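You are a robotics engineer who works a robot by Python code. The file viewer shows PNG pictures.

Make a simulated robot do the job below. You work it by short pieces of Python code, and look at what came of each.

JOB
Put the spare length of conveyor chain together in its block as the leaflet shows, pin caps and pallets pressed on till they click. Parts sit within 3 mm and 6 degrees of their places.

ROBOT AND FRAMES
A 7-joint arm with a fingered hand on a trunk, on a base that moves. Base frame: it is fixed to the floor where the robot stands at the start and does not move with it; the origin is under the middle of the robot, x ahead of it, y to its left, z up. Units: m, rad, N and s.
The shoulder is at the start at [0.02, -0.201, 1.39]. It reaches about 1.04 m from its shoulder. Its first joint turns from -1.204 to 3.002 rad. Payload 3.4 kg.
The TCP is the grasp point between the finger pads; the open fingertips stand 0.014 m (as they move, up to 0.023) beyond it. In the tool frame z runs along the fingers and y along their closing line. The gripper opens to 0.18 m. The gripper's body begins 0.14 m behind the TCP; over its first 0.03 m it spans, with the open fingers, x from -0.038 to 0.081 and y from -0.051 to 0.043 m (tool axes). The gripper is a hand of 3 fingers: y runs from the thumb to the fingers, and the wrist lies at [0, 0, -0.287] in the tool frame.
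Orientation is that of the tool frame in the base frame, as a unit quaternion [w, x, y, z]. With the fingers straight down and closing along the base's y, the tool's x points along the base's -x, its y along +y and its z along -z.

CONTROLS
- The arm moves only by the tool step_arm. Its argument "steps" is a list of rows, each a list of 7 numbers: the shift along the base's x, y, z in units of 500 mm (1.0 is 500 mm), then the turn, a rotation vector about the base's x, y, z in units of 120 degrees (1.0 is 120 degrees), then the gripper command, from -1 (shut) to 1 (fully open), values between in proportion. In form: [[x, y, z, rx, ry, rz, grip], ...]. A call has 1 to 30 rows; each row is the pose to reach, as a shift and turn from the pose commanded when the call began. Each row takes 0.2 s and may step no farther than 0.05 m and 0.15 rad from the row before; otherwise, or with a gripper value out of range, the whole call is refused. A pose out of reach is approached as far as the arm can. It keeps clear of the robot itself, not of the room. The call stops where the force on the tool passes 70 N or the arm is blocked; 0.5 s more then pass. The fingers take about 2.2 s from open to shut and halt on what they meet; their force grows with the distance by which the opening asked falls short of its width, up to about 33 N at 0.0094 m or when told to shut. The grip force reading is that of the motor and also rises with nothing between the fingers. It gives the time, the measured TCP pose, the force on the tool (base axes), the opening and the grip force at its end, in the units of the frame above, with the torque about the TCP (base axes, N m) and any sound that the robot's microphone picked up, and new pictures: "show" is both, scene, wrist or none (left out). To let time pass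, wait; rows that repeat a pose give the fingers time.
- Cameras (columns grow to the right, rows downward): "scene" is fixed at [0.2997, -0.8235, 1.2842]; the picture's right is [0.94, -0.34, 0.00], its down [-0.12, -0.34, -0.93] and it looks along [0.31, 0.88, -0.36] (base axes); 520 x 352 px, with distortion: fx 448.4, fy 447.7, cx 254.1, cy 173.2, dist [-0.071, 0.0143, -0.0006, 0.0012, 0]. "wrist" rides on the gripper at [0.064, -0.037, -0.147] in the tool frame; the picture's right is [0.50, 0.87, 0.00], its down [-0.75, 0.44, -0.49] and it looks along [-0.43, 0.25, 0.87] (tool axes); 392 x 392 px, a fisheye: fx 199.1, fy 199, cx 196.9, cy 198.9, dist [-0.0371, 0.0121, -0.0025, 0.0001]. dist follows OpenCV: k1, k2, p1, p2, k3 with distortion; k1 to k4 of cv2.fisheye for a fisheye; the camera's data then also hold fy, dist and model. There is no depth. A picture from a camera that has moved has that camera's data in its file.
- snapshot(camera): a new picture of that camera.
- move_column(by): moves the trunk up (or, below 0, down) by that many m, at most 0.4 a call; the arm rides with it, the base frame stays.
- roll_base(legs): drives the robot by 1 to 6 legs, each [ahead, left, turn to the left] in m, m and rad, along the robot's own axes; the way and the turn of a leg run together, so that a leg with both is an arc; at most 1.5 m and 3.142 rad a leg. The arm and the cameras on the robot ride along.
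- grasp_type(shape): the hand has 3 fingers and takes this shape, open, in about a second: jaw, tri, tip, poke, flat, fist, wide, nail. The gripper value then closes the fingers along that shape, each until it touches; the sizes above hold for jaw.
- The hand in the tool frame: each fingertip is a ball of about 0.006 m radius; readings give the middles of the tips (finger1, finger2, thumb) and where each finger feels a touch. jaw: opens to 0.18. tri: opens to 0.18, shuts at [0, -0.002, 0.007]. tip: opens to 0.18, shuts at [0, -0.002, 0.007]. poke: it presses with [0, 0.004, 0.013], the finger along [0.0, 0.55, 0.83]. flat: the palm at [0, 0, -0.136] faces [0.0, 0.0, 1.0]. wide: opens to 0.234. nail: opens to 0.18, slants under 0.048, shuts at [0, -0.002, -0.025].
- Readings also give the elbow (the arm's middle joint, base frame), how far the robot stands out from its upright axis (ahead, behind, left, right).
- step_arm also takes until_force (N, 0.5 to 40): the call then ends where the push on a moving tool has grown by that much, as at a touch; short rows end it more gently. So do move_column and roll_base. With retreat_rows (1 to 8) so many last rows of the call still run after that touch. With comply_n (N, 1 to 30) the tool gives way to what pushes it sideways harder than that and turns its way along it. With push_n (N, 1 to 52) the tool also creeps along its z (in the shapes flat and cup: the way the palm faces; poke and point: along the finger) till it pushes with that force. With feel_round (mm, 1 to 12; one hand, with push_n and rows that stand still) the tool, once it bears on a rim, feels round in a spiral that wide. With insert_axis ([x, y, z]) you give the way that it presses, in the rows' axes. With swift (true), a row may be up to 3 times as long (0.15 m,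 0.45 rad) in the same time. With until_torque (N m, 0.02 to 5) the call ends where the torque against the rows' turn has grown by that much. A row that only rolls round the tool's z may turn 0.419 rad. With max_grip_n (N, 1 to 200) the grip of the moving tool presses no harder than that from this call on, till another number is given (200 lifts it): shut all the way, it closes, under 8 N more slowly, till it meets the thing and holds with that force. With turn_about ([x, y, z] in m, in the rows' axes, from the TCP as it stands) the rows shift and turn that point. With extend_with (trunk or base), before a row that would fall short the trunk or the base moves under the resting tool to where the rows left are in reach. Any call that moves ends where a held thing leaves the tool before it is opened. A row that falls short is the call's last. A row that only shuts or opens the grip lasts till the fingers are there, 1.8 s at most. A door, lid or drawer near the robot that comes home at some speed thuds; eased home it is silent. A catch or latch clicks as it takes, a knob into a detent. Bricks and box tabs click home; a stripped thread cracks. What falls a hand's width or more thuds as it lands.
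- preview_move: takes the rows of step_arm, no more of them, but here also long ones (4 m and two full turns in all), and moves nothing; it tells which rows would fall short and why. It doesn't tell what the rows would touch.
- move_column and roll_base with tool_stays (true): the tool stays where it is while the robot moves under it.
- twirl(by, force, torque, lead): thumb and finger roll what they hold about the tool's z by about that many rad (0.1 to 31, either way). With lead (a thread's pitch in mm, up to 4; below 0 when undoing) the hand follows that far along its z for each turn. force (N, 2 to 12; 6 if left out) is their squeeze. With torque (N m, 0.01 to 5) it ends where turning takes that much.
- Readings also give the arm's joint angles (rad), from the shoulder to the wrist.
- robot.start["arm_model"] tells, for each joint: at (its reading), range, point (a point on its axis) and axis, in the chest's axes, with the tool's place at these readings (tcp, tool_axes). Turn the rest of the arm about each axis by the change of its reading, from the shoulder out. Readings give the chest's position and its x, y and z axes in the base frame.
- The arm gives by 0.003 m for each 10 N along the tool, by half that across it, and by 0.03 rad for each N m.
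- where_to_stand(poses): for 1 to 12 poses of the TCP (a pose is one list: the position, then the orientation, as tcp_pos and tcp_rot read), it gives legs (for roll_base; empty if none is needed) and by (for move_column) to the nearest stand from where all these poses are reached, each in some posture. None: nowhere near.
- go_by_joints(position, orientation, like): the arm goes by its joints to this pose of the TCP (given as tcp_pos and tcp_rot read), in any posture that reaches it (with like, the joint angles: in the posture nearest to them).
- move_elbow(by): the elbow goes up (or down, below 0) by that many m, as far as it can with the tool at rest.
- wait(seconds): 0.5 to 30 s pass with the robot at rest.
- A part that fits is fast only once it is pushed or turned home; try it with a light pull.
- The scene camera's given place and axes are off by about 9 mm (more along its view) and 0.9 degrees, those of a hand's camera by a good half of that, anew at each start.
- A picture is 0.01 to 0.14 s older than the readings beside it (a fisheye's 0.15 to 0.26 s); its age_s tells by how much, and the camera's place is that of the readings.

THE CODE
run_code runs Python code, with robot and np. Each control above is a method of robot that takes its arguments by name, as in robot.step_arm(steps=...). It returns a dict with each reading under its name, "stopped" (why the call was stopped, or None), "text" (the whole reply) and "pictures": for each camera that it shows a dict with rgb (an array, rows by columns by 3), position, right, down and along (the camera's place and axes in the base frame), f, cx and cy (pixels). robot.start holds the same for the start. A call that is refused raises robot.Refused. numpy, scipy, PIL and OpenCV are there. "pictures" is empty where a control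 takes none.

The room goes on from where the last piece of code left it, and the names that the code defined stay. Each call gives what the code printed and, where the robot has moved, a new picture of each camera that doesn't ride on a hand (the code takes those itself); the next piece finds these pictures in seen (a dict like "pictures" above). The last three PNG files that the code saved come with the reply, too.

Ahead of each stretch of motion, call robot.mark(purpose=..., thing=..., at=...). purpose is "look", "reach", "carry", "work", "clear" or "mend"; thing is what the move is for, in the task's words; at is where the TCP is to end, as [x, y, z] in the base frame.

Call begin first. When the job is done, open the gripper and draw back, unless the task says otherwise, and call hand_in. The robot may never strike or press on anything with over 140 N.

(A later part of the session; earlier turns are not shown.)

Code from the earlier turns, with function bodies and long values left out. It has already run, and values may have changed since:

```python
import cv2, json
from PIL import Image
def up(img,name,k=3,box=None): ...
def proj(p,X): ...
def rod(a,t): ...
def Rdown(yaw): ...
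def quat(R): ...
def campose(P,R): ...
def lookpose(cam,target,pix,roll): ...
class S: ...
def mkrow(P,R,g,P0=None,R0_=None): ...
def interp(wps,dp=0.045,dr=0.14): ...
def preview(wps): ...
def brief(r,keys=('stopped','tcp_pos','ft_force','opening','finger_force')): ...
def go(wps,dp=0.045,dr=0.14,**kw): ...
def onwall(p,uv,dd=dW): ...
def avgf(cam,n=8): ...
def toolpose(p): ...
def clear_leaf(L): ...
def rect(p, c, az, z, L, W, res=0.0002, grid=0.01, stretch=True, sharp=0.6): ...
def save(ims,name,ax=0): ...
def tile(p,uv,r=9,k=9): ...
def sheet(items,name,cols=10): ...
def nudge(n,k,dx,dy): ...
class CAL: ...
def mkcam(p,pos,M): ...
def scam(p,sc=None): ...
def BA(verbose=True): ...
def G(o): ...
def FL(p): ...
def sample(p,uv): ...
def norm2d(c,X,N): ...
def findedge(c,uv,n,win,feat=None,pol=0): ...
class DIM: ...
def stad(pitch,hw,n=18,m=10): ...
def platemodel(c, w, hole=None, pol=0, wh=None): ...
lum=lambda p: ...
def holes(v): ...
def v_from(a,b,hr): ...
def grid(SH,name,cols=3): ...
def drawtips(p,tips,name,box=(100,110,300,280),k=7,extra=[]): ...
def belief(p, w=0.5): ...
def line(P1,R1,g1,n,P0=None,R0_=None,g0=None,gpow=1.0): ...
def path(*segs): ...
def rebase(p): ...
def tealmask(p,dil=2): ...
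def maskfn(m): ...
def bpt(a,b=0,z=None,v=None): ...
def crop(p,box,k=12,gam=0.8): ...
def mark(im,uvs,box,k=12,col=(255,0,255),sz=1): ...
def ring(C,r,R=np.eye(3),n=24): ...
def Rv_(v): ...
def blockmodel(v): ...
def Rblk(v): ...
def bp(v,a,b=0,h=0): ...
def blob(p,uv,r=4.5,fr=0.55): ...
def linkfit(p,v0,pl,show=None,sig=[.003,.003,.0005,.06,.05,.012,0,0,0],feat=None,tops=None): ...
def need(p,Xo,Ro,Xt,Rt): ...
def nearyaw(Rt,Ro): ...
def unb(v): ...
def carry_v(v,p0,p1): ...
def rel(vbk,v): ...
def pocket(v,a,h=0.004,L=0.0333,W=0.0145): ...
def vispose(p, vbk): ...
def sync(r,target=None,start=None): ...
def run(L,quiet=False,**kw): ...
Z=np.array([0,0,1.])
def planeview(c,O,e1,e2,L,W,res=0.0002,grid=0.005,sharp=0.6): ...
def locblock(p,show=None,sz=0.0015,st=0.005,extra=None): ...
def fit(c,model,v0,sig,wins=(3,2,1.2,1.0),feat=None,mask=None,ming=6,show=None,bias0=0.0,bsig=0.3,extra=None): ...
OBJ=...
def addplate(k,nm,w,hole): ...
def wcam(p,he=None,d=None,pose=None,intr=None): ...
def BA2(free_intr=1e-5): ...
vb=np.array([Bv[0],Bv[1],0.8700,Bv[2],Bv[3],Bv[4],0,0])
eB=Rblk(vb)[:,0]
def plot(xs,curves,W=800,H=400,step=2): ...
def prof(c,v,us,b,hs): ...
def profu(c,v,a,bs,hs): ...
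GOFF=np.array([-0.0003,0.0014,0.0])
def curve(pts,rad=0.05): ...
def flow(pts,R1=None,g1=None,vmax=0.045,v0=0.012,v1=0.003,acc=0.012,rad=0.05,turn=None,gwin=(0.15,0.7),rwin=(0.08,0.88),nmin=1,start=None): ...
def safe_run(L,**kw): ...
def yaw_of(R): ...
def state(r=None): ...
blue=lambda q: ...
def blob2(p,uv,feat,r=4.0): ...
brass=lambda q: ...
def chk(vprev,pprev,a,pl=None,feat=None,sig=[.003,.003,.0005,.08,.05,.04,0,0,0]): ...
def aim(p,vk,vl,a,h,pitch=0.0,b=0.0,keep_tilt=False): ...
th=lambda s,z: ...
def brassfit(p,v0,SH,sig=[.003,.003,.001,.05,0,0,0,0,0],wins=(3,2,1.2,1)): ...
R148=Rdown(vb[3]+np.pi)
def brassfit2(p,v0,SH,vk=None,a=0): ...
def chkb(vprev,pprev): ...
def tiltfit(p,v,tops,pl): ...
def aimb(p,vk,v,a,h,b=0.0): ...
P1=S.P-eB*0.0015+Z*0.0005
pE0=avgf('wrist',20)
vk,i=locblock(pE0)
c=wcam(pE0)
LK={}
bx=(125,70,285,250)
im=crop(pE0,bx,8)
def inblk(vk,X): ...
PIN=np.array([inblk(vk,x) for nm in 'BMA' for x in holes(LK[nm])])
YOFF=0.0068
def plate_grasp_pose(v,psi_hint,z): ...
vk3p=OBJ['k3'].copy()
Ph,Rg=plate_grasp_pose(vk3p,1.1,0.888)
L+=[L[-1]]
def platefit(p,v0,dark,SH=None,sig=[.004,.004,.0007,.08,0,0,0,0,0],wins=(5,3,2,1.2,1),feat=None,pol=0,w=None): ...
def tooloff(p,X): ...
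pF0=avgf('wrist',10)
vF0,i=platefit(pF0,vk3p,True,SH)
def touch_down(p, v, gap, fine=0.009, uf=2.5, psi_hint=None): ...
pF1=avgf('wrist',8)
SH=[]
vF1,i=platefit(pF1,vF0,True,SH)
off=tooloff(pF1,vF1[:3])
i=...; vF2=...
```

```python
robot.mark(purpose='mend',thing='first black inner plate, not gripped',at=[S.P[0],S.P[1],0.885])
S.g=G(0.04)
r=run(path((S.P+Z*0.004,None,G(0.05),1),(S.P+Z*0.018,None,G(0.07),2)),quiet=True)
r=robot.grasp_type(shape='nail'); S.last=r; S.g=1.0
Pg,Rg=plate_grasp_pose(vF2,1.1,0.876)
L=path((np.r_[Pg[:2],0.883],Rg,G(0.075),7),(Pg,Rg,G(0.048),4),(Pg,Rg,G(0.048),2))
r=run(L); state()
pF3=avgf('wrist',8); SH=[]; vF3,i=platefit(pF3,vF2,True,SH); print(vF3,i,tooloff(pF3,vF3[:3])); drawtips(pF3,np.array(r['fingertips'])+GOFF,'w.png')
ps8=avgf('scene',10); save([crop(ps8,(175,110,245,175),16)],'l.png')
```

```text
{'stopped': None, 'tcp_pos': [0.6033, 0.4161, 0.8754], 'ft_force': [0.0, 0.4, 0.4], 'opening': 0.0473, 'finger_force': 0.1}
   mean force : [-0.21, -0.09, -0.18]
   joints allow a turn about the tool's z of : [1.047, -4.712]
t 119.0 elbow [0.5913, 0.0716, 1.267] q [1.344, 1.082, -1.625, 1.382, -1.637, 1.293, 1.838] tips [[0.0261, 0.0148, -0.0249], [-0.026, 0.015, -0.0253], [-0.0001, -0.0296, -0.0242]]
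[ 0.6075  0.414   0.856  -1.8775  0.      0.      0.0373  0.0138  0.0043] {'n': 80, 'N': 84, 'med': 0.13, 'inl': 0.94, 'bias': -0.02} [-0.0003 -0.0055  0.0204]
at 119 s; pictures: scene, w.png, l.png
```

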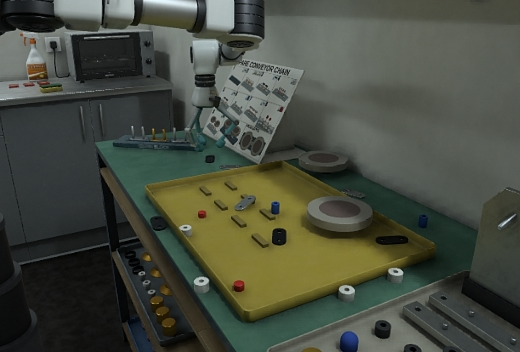

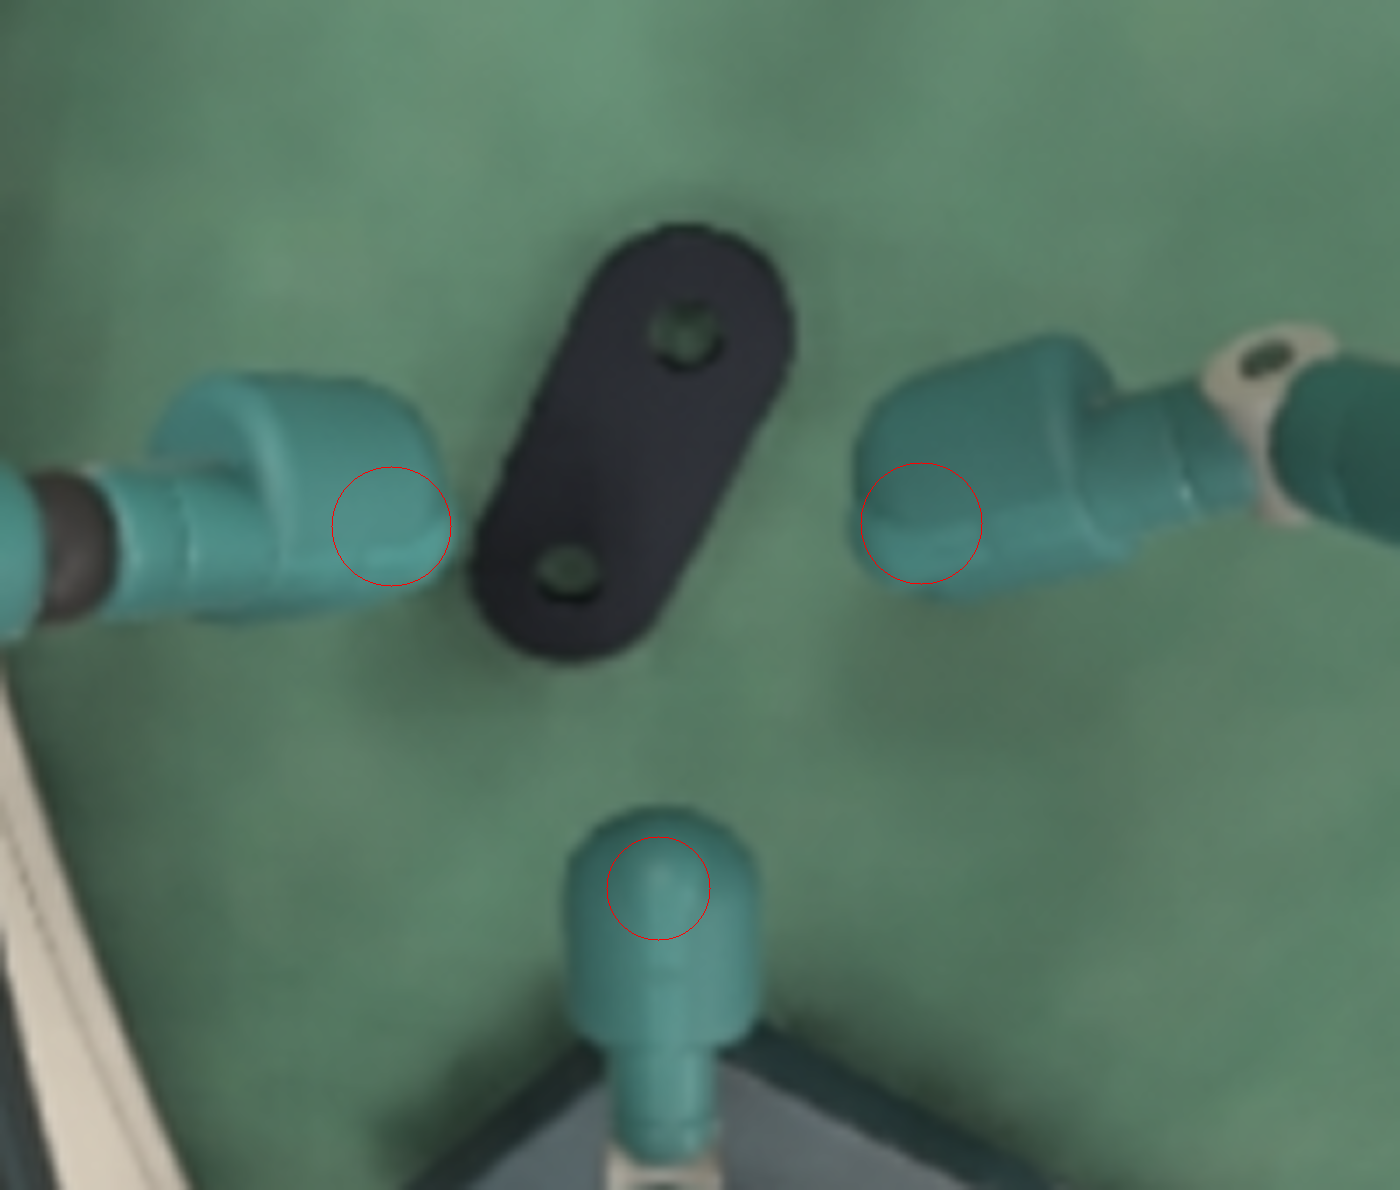

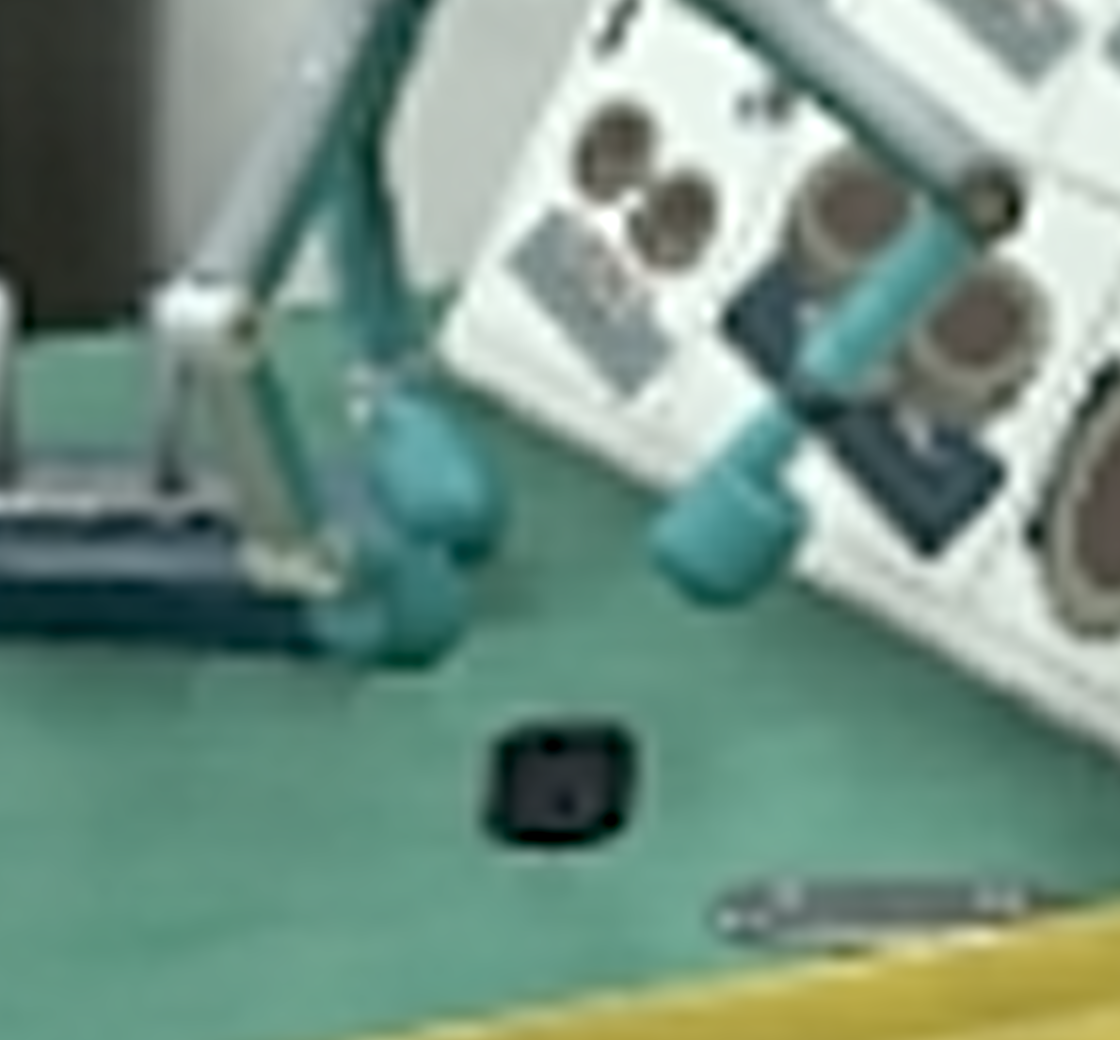

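```python
import inspect
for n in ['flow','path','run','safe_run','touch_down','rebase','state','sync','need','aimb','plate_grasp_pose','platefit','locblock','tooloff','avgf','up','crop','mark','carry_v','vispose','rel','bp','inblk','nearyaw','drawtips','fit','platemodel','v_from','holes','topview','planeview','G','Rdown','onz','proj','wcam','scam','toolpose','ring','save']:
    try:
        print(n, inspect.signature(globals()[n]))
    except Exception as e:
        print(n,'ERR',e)
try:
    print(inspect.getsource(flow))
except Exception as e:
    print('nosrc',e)
print(S.P,yaw_of(S.R),S.g)
print({k:v for k,v in S.last.items() if k not in('pictures','text')})
```

```text
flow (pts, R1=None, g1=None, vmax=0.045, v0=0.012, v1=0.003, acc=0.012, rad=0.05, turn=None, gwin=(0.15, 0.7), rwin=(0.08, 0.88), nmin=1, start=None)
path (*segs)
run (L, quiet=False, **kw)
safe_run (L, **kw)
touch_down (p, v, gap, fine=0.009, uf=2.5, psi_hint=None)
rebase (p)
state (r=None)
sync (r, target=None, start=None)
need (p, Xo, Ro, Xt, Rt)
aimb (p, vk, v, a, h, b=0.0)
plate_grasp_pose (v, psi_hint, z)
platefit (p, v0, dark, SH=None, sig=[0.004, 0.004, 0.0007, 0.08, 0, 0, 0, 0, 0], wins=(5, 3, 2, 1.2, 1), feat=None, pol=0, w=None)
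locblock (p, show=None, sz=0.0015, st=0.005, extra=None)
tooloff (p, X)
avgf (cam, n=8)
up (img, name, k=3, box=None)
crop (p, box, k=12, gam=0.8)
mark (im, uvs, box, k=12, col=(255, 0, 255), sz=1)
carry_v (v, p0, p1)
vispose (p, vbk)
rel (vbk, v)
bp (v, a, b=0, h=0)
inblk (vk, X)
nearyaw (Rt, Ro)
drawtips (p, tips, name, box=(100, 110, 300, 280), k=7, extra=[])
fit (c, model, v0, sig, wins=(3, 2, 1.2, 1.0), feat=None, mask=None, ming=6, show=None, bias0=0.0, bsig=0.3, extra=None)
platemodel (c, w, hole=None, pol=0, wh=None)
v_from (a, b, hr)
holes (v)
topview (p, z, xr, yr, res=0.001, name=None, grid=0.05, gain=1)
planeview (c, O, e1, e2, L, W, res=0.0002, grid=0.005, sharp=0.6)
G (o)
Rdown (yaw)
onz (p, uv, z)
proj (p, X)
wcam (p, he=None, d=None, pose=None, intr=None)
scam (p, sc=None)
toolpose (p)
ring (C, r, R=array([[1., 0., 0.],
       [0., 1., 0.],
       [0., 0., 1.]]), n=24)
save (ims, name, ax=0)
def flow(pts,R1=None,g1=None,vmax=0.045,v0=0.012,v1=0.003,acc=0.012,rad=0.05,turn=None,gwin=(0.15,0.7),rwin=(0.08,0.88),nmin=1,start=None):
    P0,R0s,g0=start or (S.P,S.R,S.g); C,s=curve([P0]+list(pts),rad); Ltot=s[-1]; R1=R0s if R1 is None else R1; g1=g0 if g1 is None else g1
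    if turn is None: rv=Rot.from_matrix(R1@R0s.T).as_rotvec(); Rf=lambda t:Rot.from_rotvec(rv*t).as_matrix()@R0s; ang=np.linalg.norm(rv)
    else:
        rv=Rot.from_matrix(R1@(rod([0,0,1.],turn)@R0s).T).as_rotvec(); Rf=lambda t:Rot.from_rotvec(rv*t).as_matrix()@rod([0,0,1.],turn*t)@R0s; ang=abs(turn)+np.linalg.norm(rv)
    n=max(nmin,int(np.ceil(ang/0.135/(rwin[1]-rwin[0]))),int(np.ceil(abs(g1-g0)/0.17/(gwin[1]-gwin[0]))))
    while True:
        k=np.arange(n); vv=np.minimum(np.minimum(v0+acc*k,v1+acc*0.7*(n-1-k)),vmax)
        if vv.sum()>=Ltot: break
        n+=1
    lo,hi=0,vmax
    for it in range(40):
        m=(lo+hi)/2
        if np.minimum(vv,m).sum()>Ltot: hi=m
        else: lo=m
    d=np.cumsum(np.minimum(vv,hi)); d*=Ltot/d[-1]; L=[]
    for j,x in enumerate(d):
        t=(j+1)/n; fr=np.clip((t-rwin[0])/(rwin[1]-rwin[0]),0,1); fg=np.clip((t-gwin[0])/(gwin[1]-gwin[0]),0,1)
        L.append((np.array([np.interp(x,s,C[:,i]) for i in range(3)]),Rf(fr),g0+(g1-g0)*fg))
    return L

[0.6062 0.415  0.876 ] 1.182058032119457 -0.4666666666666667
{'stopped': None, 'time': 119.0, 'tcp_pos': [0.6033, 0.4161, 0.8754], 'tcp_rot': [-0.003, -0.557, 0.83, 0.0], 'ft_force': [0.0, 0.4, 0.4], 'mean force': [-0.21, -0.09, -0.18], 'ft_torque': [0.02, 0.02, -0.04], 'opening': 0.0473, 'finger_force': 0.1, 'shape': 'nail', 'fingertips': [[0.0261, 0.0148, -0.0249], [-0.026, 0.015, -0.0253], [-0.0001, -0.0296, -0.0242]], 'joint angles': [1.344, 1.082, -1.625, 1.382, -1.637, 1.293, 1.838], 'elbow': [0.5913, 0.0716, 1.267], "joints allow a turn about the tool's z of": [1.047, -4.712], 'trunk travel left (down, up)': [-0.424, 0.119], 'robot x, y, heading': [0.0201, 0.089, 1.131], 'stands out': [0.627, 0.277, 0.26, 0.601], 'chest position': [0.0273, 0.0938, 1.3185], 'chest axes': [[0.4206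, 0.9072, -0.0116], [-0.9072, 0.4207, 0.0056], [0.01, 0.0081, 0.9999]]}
at 119 s; pictures: none, as the robot has not moved
```

```python
p=avgf('wrist',6); up(p['rgb'],'w.png',3)
ps=avgf('scene',6); up(ps['rgb'],'s.png',3)
```

```text
at 119 s; pictures: w.png, s.png
```

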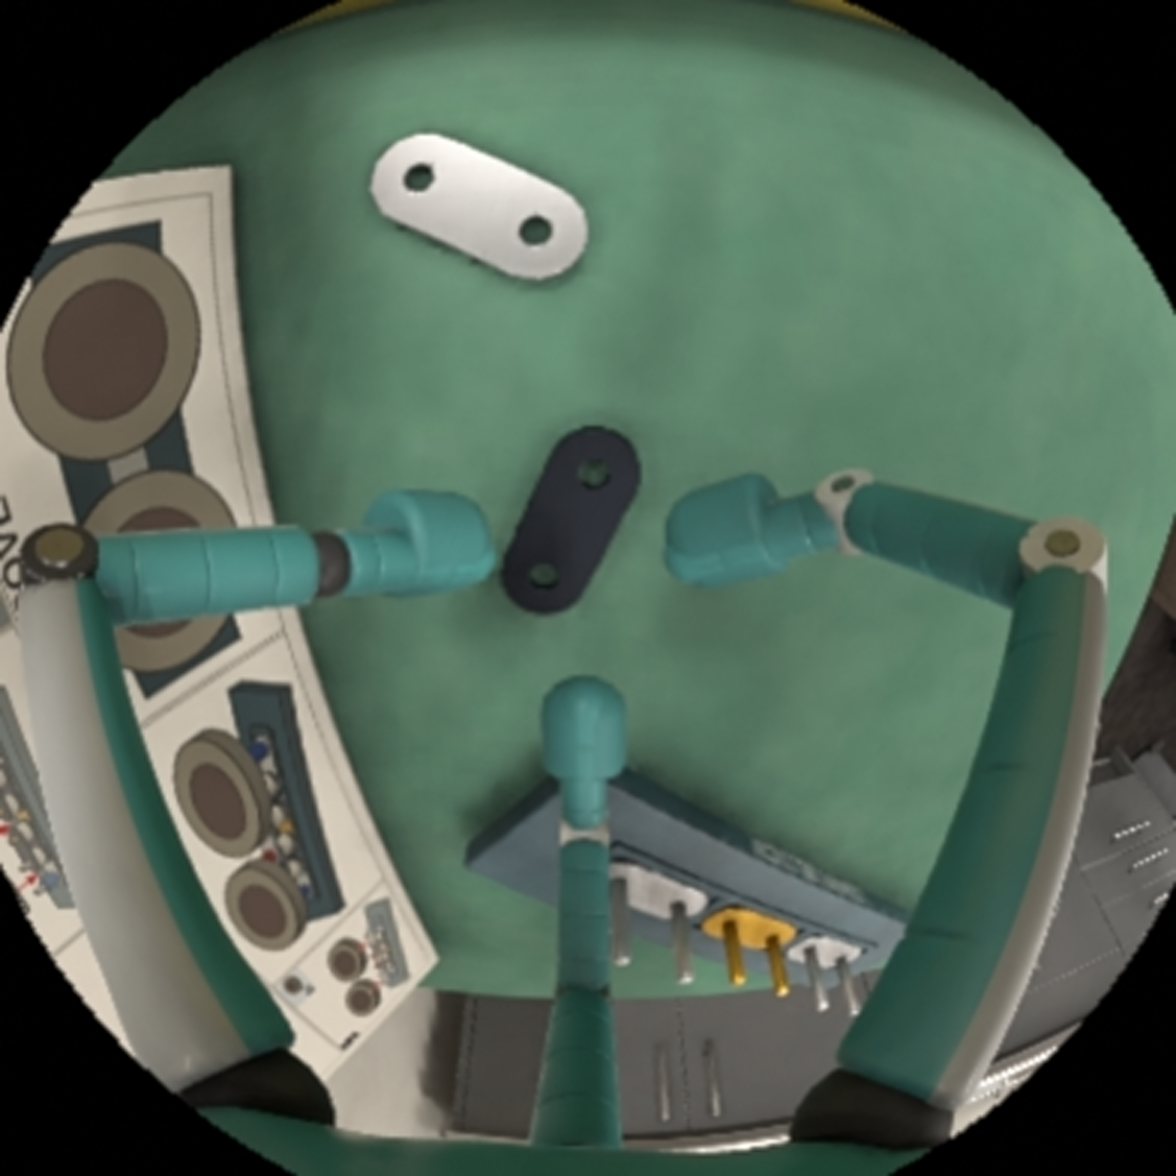

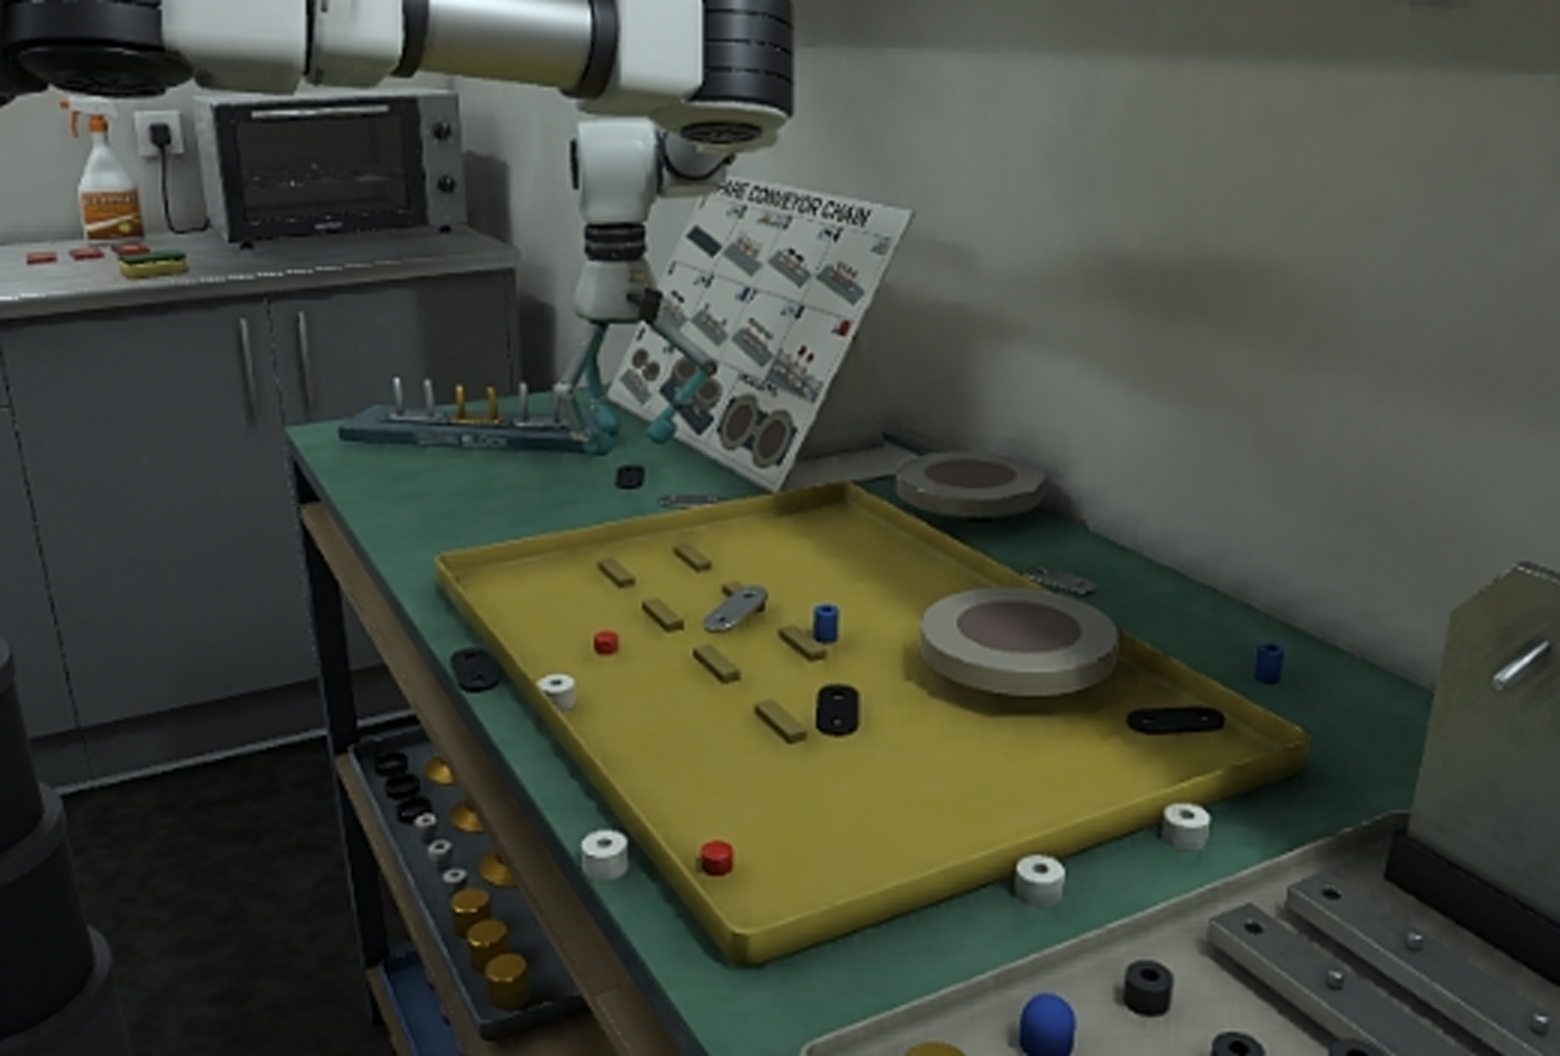

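```python
v,info=platefit(p,vF3,True)
print(v.round(4),tooloff(p,v[:3]).round(4))
robot.mark(purpose='reach',thing='black inner plate',at=[0.607,0.414,0.835])
r=touch_down(p,v,0.039,fine=0.012,uf=2.5)
print(r['text'])
p1=avgf('wrist',6); up(p1['rgb'],'w.png',6,(100,110,300,280))
v1,info=platefit(p1,v,True); print(v1.round(4),tooloff(p1,v1[:3]).round(4))
```

```text
[ 0.6075  0.414   0.8559 -1.877   0.      0.      0.0373  0.0138  0.0043] [-0.0003 -0.0055  0.0205]
{'stopped': "stopped in row 15: the force on the tool changed by as much as was asked; the commanded pose now lies on the row's line, as far along as the tool got", 'tcp_pos': [0.6032, 0.4167, 0.8325], 'ft_force': [0.3, 0.0, 2.2], 'opening': 0.0477, 'finger_force': 0.0}
   touch : [None, None, [-0.0002, -0.03, -0.0179]]
   joints allow a turn about the tool's z of : [1.222, -4.712]
   stopped in row 15 : the force on the tool changed by as much as was asked; the commanded pose now lies on the row's line, as far along as the tool got
time: 122.7
tcp_pos: [0.6032, 0.4167, 0.8325]
tcp_rot: [0.0, -0.592, 0.806, -0.001]
ft_force: [0.3, 0.0, 2.2]
ft_torque: [-0.05, -0.1, -0.01]
opening: 0.0477
finger_force: 0.0
shape: nail
fingertips: [[0.0261, 0.0148, -0.0249], [-0.0263, 0.0161, -0.0246], [0.0001, -0.0301, -0.0247]]
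touch: [-, -, [-0.0002, -0.03, -0.0179]]
joint angles: [1.274, 1.049, -1.635, 1.333, -1.653, 1.216, 1.742]
elbow: [0.5846, 0.0818, 1.2471]
joints allow a turn about the tool's z of: [1.222, -4.712]
trunk travel left (down, up): [-0.424, 0.119]
robot x, y, heading: [0.0201, 0.089, 1.131]
stands out: [0.621, 0.277, 0.26, 0.594]
chest position: [0.0269, 0.0936, 1.3185]
chest axes: [[0.4206, 0.9072, -0.0113], [-0.9072, 0.4207, 0.0054], [0.0096, 0.008, 0.9999]]
stopped in row 15: the force on the tool changed by as much as was asked; the commanded pose now lies on the row's line, as far along as the tool got
[ 0.6081  0.4148  0.857  -1.8736  0.      0.      0.0373  0.0138  0.0043] [-0.0008 -0.0067 -0.0229]
at 123 s; pictures: scene, w.png
```

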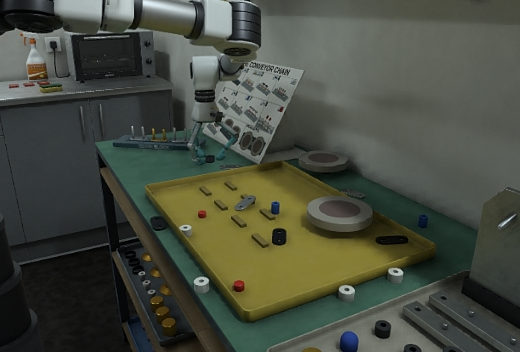

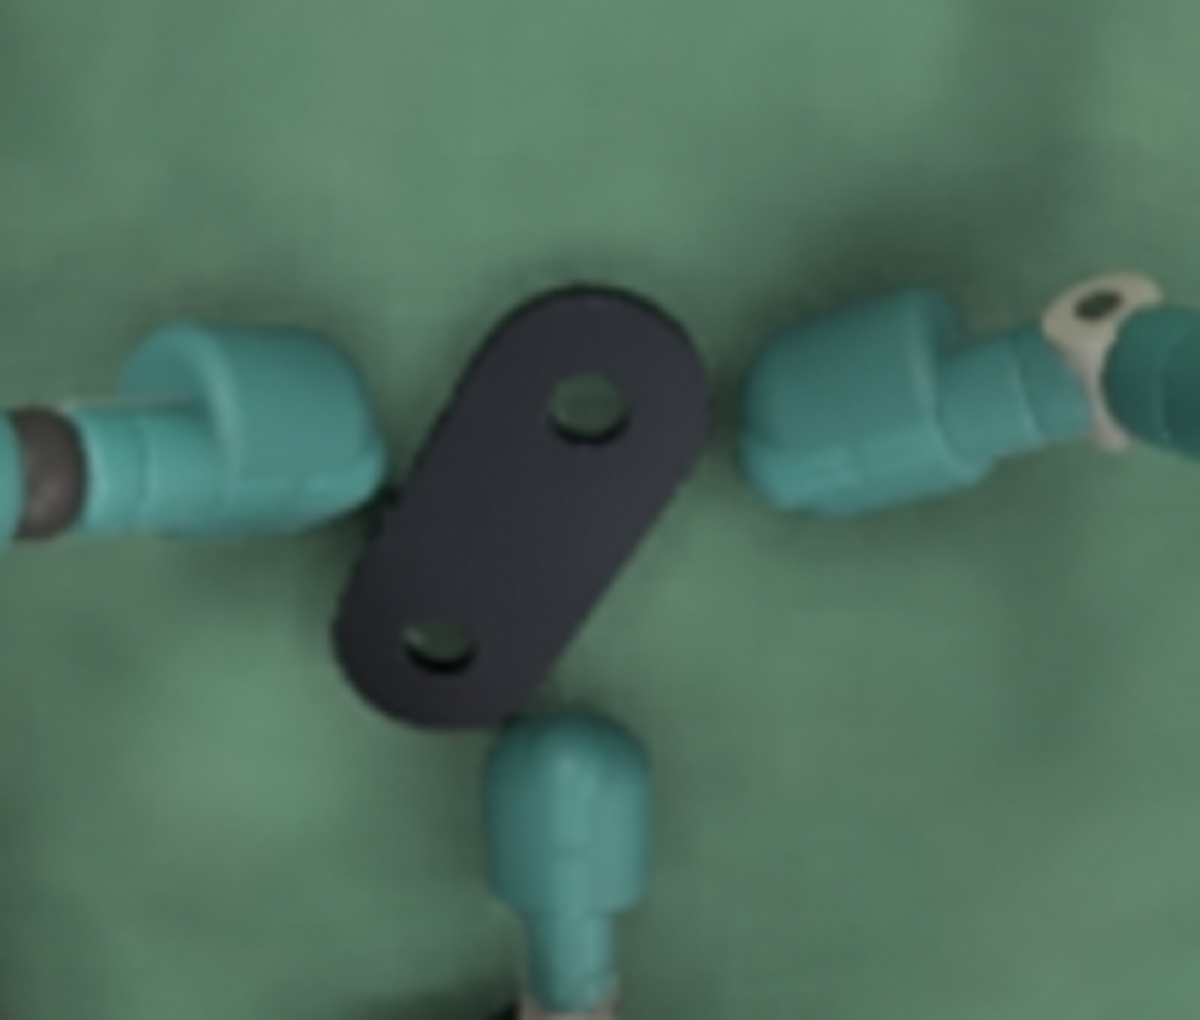

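```python
r=run([(S.P,S.R,-1.0)]*2,push_n=3,max_grip_n=5)
print(r['text'])
p2=avgf('wrist',6); up(p2['rgb'],'w.png',6,(100,110,300,280))
v2,info=platefit(p2,v1,True); print(v2.round(4),tooloff(p2,v2[:3]).round(4))
```

```text
{'stopped': None, 'tcp_pos': [0.6029, 0.4162, 0.8337], 'ft_force': [-0.9, -0.8, 4.7], 'opening': 0.0329, 'finger_force': 5.1}
   mean force : [-0.3, -0.45, 3.19]
   touch : [[0.0147, 0.007, -0.02], [-0.0162, 0.0053, -0.0194], [0.0002, -0.0209, -0.0203]]
   joints allow a turn about the tool's z of : [1.222, -4.712]
time: 124.1
tcp_pos: [0.6029, 0.4162, 0.8337]
tcp_rot: [0.0, -0.592, 0.806, -0.001]
ft_force: [-0.9, -0.8, 4.7]
mean force: [-0.3, -0.45, 3.19]
ft_torque: [-0.02, -0.14, -0.04]
opening: 0.0329
finger_force: 5.1
shape: nail
fingertips: [[0.017, 0.0119, -0.0265], [-0.0173, 0.0109, -0.0259], [-0.0002, -0.0223, -0.0257]]
touch: [[0.0147, 0.007, -0.02], [-0.0162, 0.0053, -0.0194], [0.0002, -0.0209, -0.0203]]
joint angles: [1.274, 1.049, -1.635, 1.335, -1.655, 1.216, 1.744]
elbow: [0.5846, 0.0818, 1.2471]
joints allow a turn about the tool's z of: [1.222, -4.712]
trunk travel left (down, up): [-0.424, 0.119]
robot x, y, heading: [0.0201, 0.089, 1.131]
stands out: [0.617, 0.277, 0.26, 0.594]
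chest position: [0.0263, 0.0932, 1.3176]
chest axes: [[0.4206, 0.9072, -0.0111], [-0.9072, 0.4207, 0.0052], [0.0094, 0.0079, 0.9999]]
[ 0.6085  0.4146  0.8563 -1.8734  0.      0.      0.0373  0.0138  0.0043] [-0.0011 -0.0074 -0.0224]
at 124 s; pictures: scene, w.png
```

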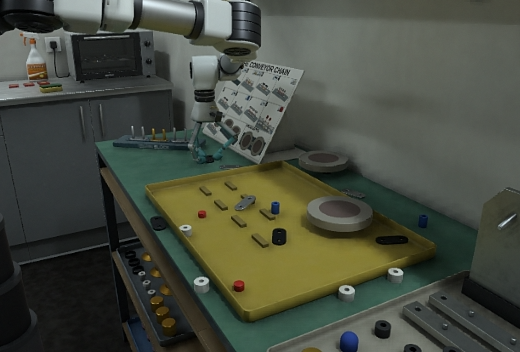

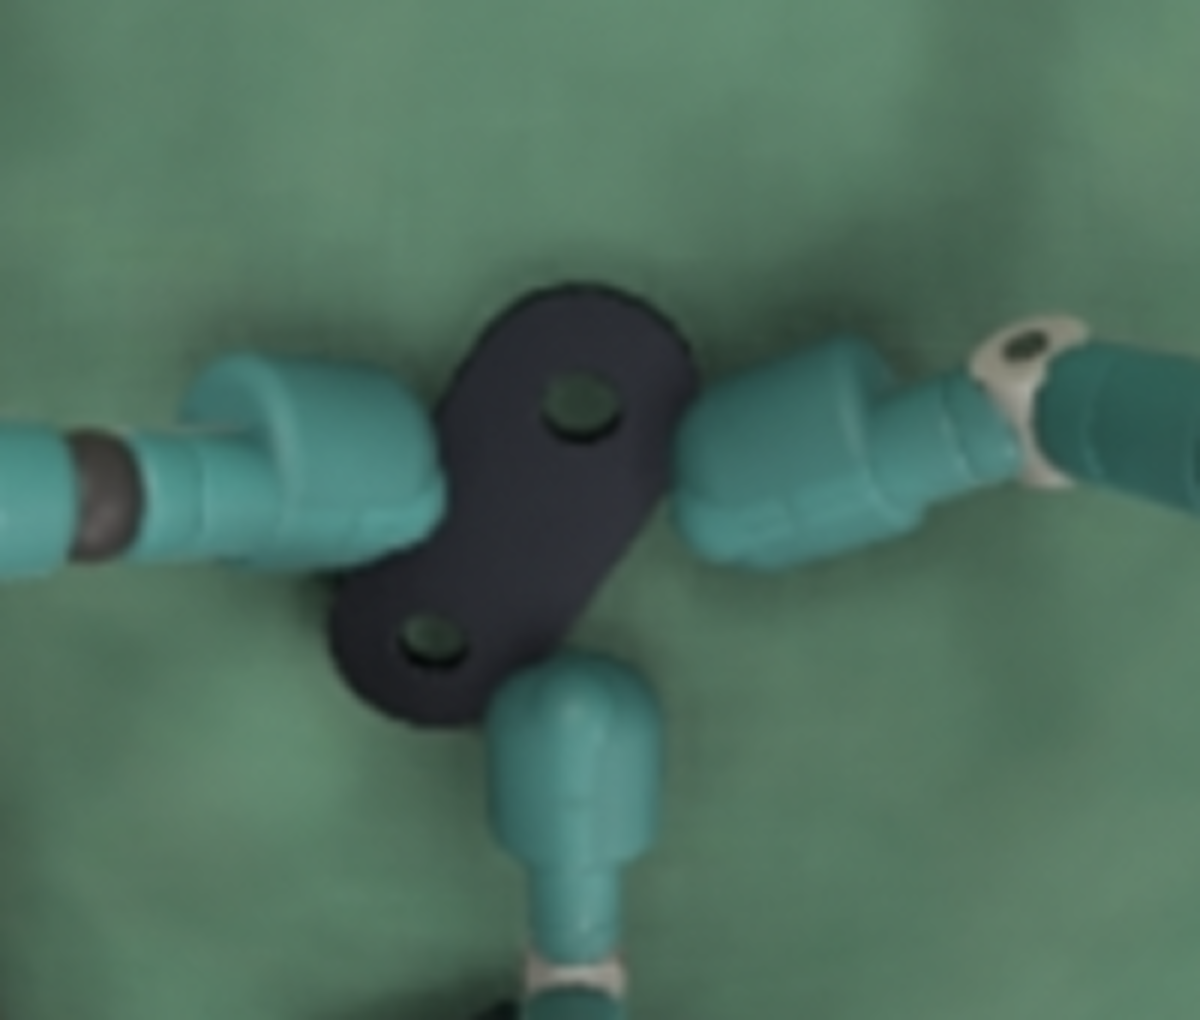

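```python
robot.mark(purpose='carry',thing='black inner plate',at=[0.603,0.416,0.866])
r=run(path((S.P+Z*0.032,S.R,None,4)))
print(r['fingertips'],r.get('touch'))
p3=avgf('wrist',6); up(p3['rgb'],'w.png',6,(100,110,300,280))
v3,info=platefit(p3,carry_v(v2,p2,p3),True); print(v3.round(4),tooloff(p3,v3[:3]).round(4))
```

```text
{'stopped': None, 'tcp_pos': [0.6025, 0.4182, 0.8644], 'ft_force': [-0.6, 0.4, -0.4], 'opening': 0.031, 'finger_force': 4.9}
   touch : [[0.0145, 0.0055, -0.0203], [-0.0142, 0.0057, -0.0202], [0.0009, -0.0221, -0.0187]]
   joints allow a turn about the tool's z of : [1.222, -4.712]
[[0.0151, 0.0107, -0.0261], [-0.0165, 0.0115, -0.026], [-0.0001, -0.0211, -0.0254]] [[0.0145, 0.0055, -0.0203], [-0.0142, 0.0057, -0.0202], [0.0009, -0.0221, -0.0187]]
[ 0.6086  0.417   0.886  -1.8645 -0.0015  0.0014  0.0373  0.0138  0.0043] [-0.0011 -0.0079 -0.0213]
at 125 s; pictures: scene, w.png
```

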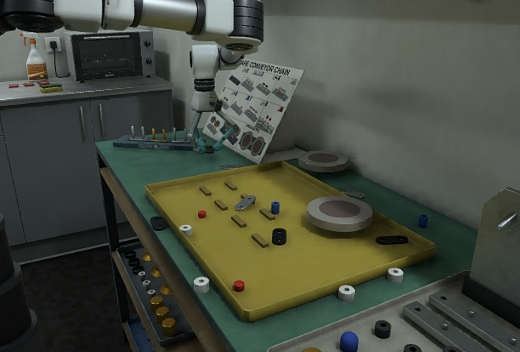

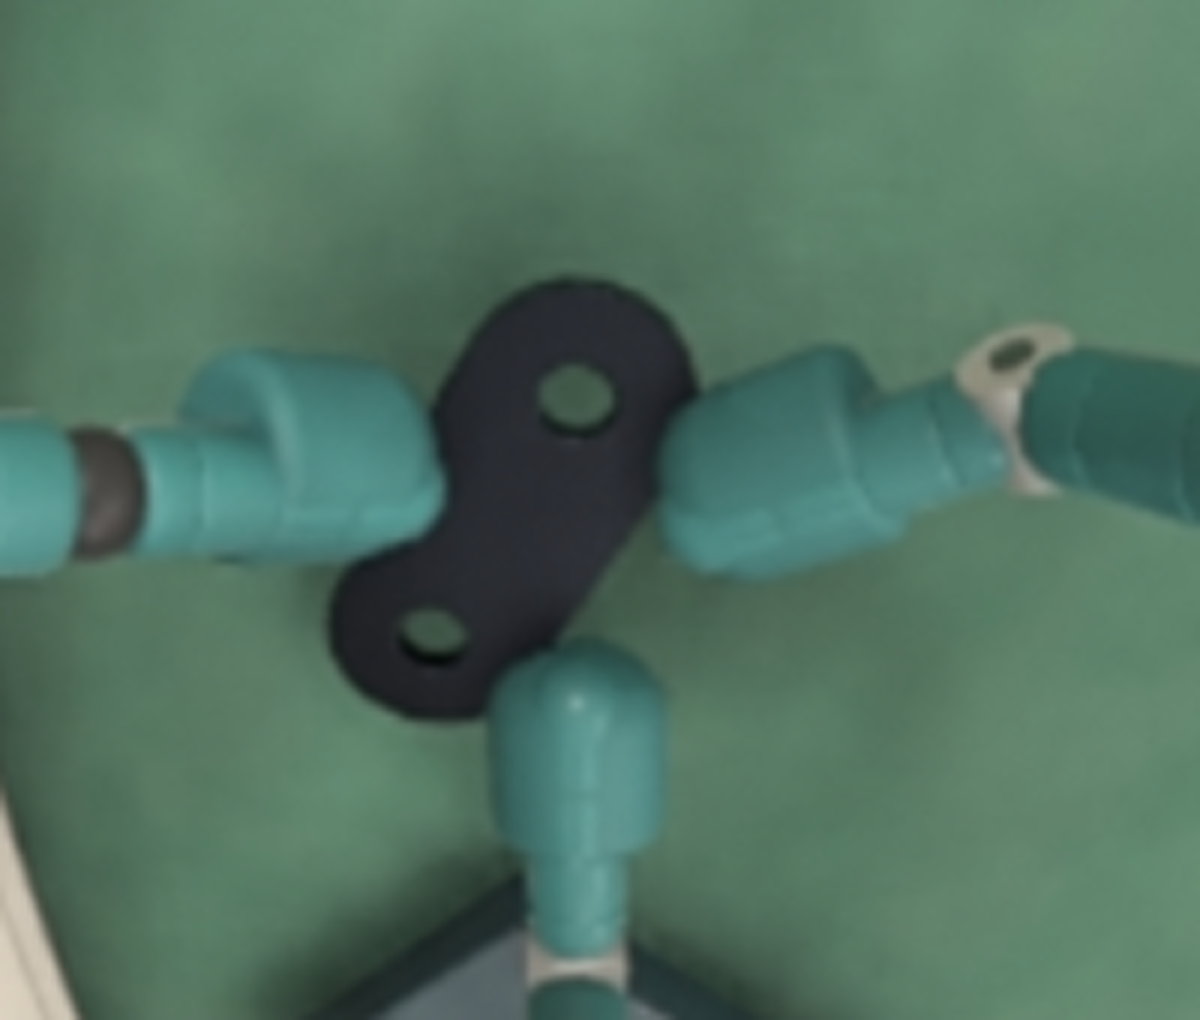

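```python
v3f,info=platefit(p3,v3,True,sig=[.004,.004,.004,.08,.1,.1,0,0,0]); print(v3f.round(4),tooloff(p3,v3f[:3]).round(4),np.degrees(v3f[3:6]).round(1))
print(PIN)
uP=[-.09296,-.05566,-.01826,.01904,.05632,.09362]
a=(uP[1]+uP[2])/2
Rt=rod([0,0,1.],vb[3]+np.pi*np.round((v3[3]+np.radians(76)-vb[3])/np.pi))
Ro=rod([0,0,1.],v3[3])
P1,R1=need(p3,v3[:3],Ro,bp(vb,a,0,0.060),Rt); print(P1,np.degrees(yaw_of(R1)))
robot.mark(purpose='carry',thing='black inner plate',at=P1.round(3).tolist())
L=flow([S.P+np.array([-0.01,0.02,0.06]),P1+np.array([0.015,-0.03,0.02]),P1],R1,vmax=0.035); L+=[L[-1]]*2
print(len(L)); r=safe_run(L)
p4=avgf('wrist',6); SH=[]
vk,info=locblock(p4)
v4,info=platefit(p4,carry_v(v3,p3,p4),True); print(v4.round(4),tooloff(p4,v4[:3]).round(4),rel(vk,v4))
up(p4['rgb'],'w.png',6,(100,110,300,280))
```

```text
[ 0.6087  0.4169  0.8863 -1.864  -0.0342 -0.0108  0.0373  0.0138  0.0043] [-0.0011 -0.008  -0.0216] [-106.8   -2.    -0.6]
[[-0.093  -0.0002  0.047 ]
 [-0.0557 -0.0004  0.047 ]
 [-0.0183  0.0002  0.041 ]
 [ 0.019  -0.0002  0.041 ]
 [ 0.0563  0.0003  0.047 ]
 [ 0.0936  0.0002  0.047 ]]
[0.4581 0.6289 0.9083] 147.58177328788645
15
{'stopped': None, 'tcp_pos': [0.4561, 0.6294, 0.9072], 'ft_force': [-0.8, -0.7, -1.2], 'opening': 0.031, 'finger_force': 5.2}
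   mean force : [-0.1, 0.24, -0.49]
   touch : [[0.0136, 0.0061, -0.0201], [-0.014, 0.0065, -0.0202], [0.0008, -0.0228, -0.0198]]
   joints allow a turn about the tool's z of : [2.443, -3.491]
[ 0.4586  0.6352  0.9301 -0.5603  0.0058  0.0035  0.0373  0.0138  0.0043] [-0.0011 -0.0079 -0.0214] (array([-34.1167,  -1.4018,  59.813 ]), array([ 0.1404,  0.4672, -0.3953]))
at 129 s; pictures: scene, w.png
```

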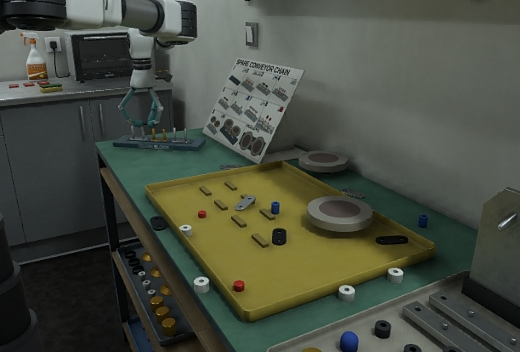

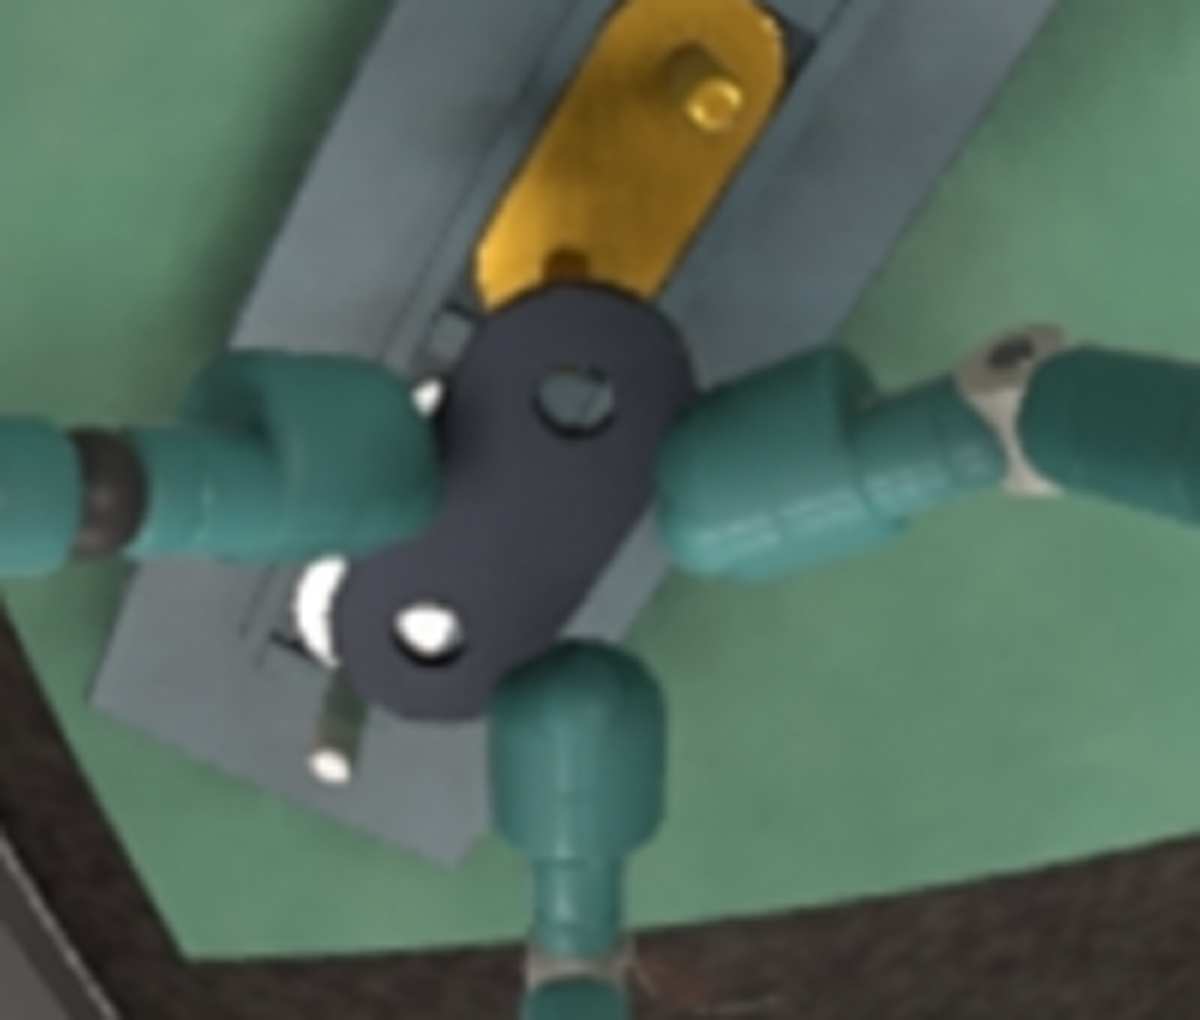

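```python
def overlay(p,vk,v=None,name='w.png',box=(120,70,260,270),k=7,rings=[]):
    c=wcam(p); im=cv2.resize(np.ascontiguousarray(p['rgb'][box[1]:box[3],box[0]:box[2]]),None,fx=k,fy=k,interpolation=cv2.INTER_CUBIC)
    def dots(X,col):
        for x in X:
            uv=proj(c,x); cv2.circle(im,tuple(int(round((a-b+.5)*k-.5)) for a,b in zip(uv,box[:2])),1,col,-1)
    if vk is not None:
        for q in PIN: dots(ring(bp(vk,*q),0.0035,Rblk(vk),16),(255,0,0))
    if v is not None:
        X,N,_=platemodel(c,0.0,True)(v); dots(X,(0,255,0))
    for C,r in rings: dots(ring(C,r,np.eye(3),28),(255,0,255))
    Image.fromarray(im).save(name)
overlay(p4,vk,v4)
print(vk-vb)
```

```text
[-0.0002  0.0006  0.0005 -0.      0.      0.      0.0033 -0.0047]
at 129 s; pictures: w.png
```

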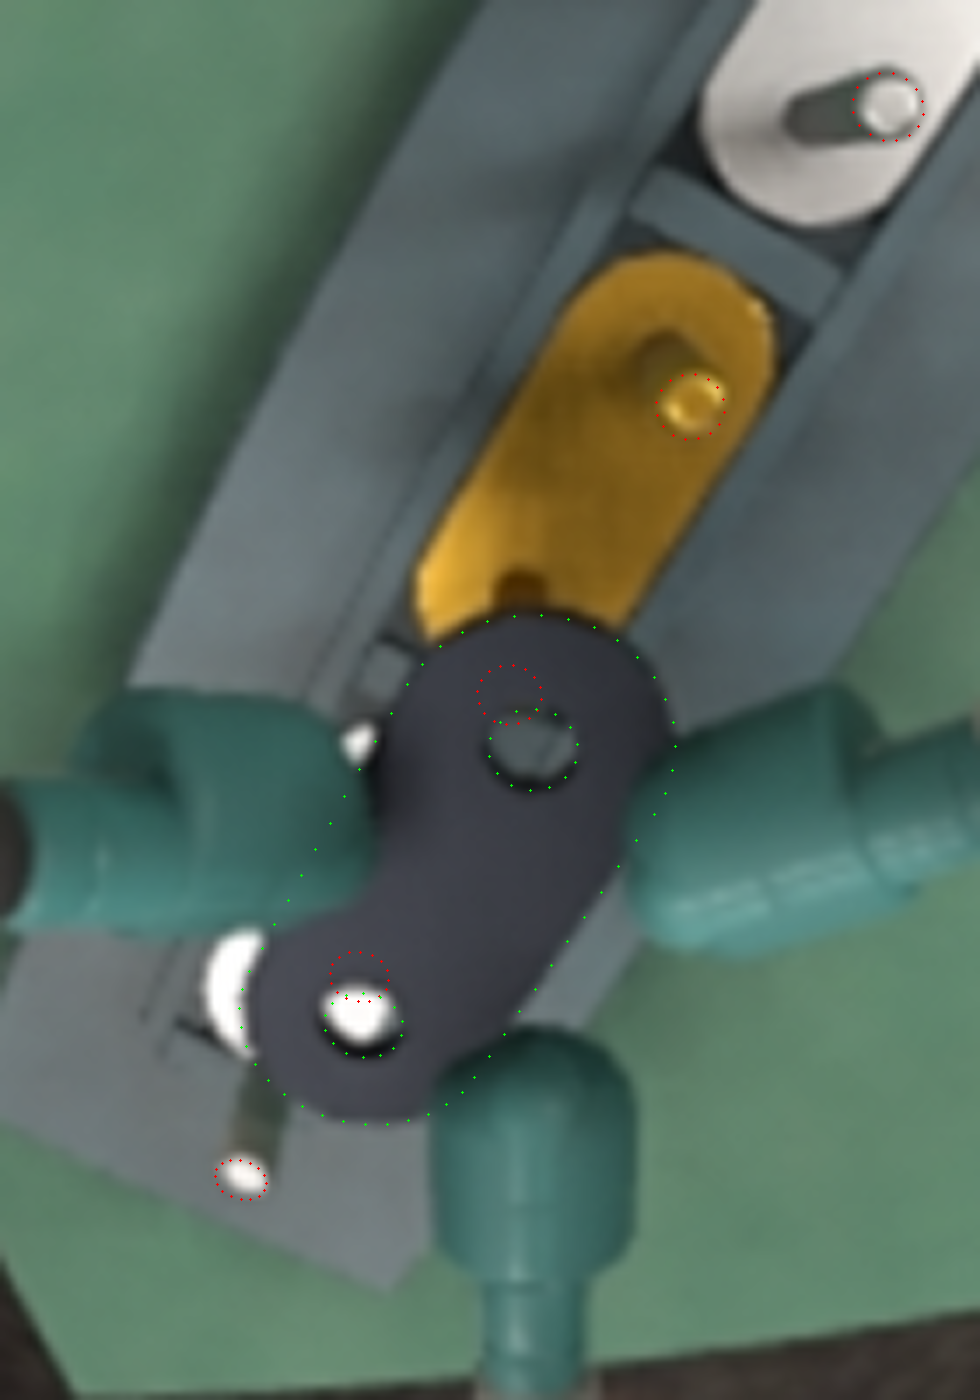

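```python
P1,R1=aimb(p4,vk,v4,a,0.054,-0.0001)
r=run(path((P1,R1,None,2),(P1,R1,None,1)))
p5=avgf('wrist',6); vk,info=locblock(p5)
v5,info=platefit(p5,carry_v(v4,p4,p5),True); print(tooloff(p5,v5[:3]).round(4),rel(vk,v5))
overlay(p5,vk,v5)
```

```text
{'stopped': None, 'tcp_pos': [0.4546, 0.6318, 0.9025], 'ft_force': [-0.5, 0.4, -0.8], 'opening': 0.031, 'finger_force': 5.0}
   touch : [[0.013, 0.0062, -0.0206], [-0.0141, 0.0064, -0.0198], [0.0013, -0.0214, -0.0198]]
   joints allow a turn about the tool's z of : [2.443, -3.491]
[-0.0011 -0.0079 -0.0215] (array([-36.1504,  -0.5858,  56.1112]), array([ 0.1362,  0.5706, -0.5354]))
at 129 s; pictures: scene, w.png
```

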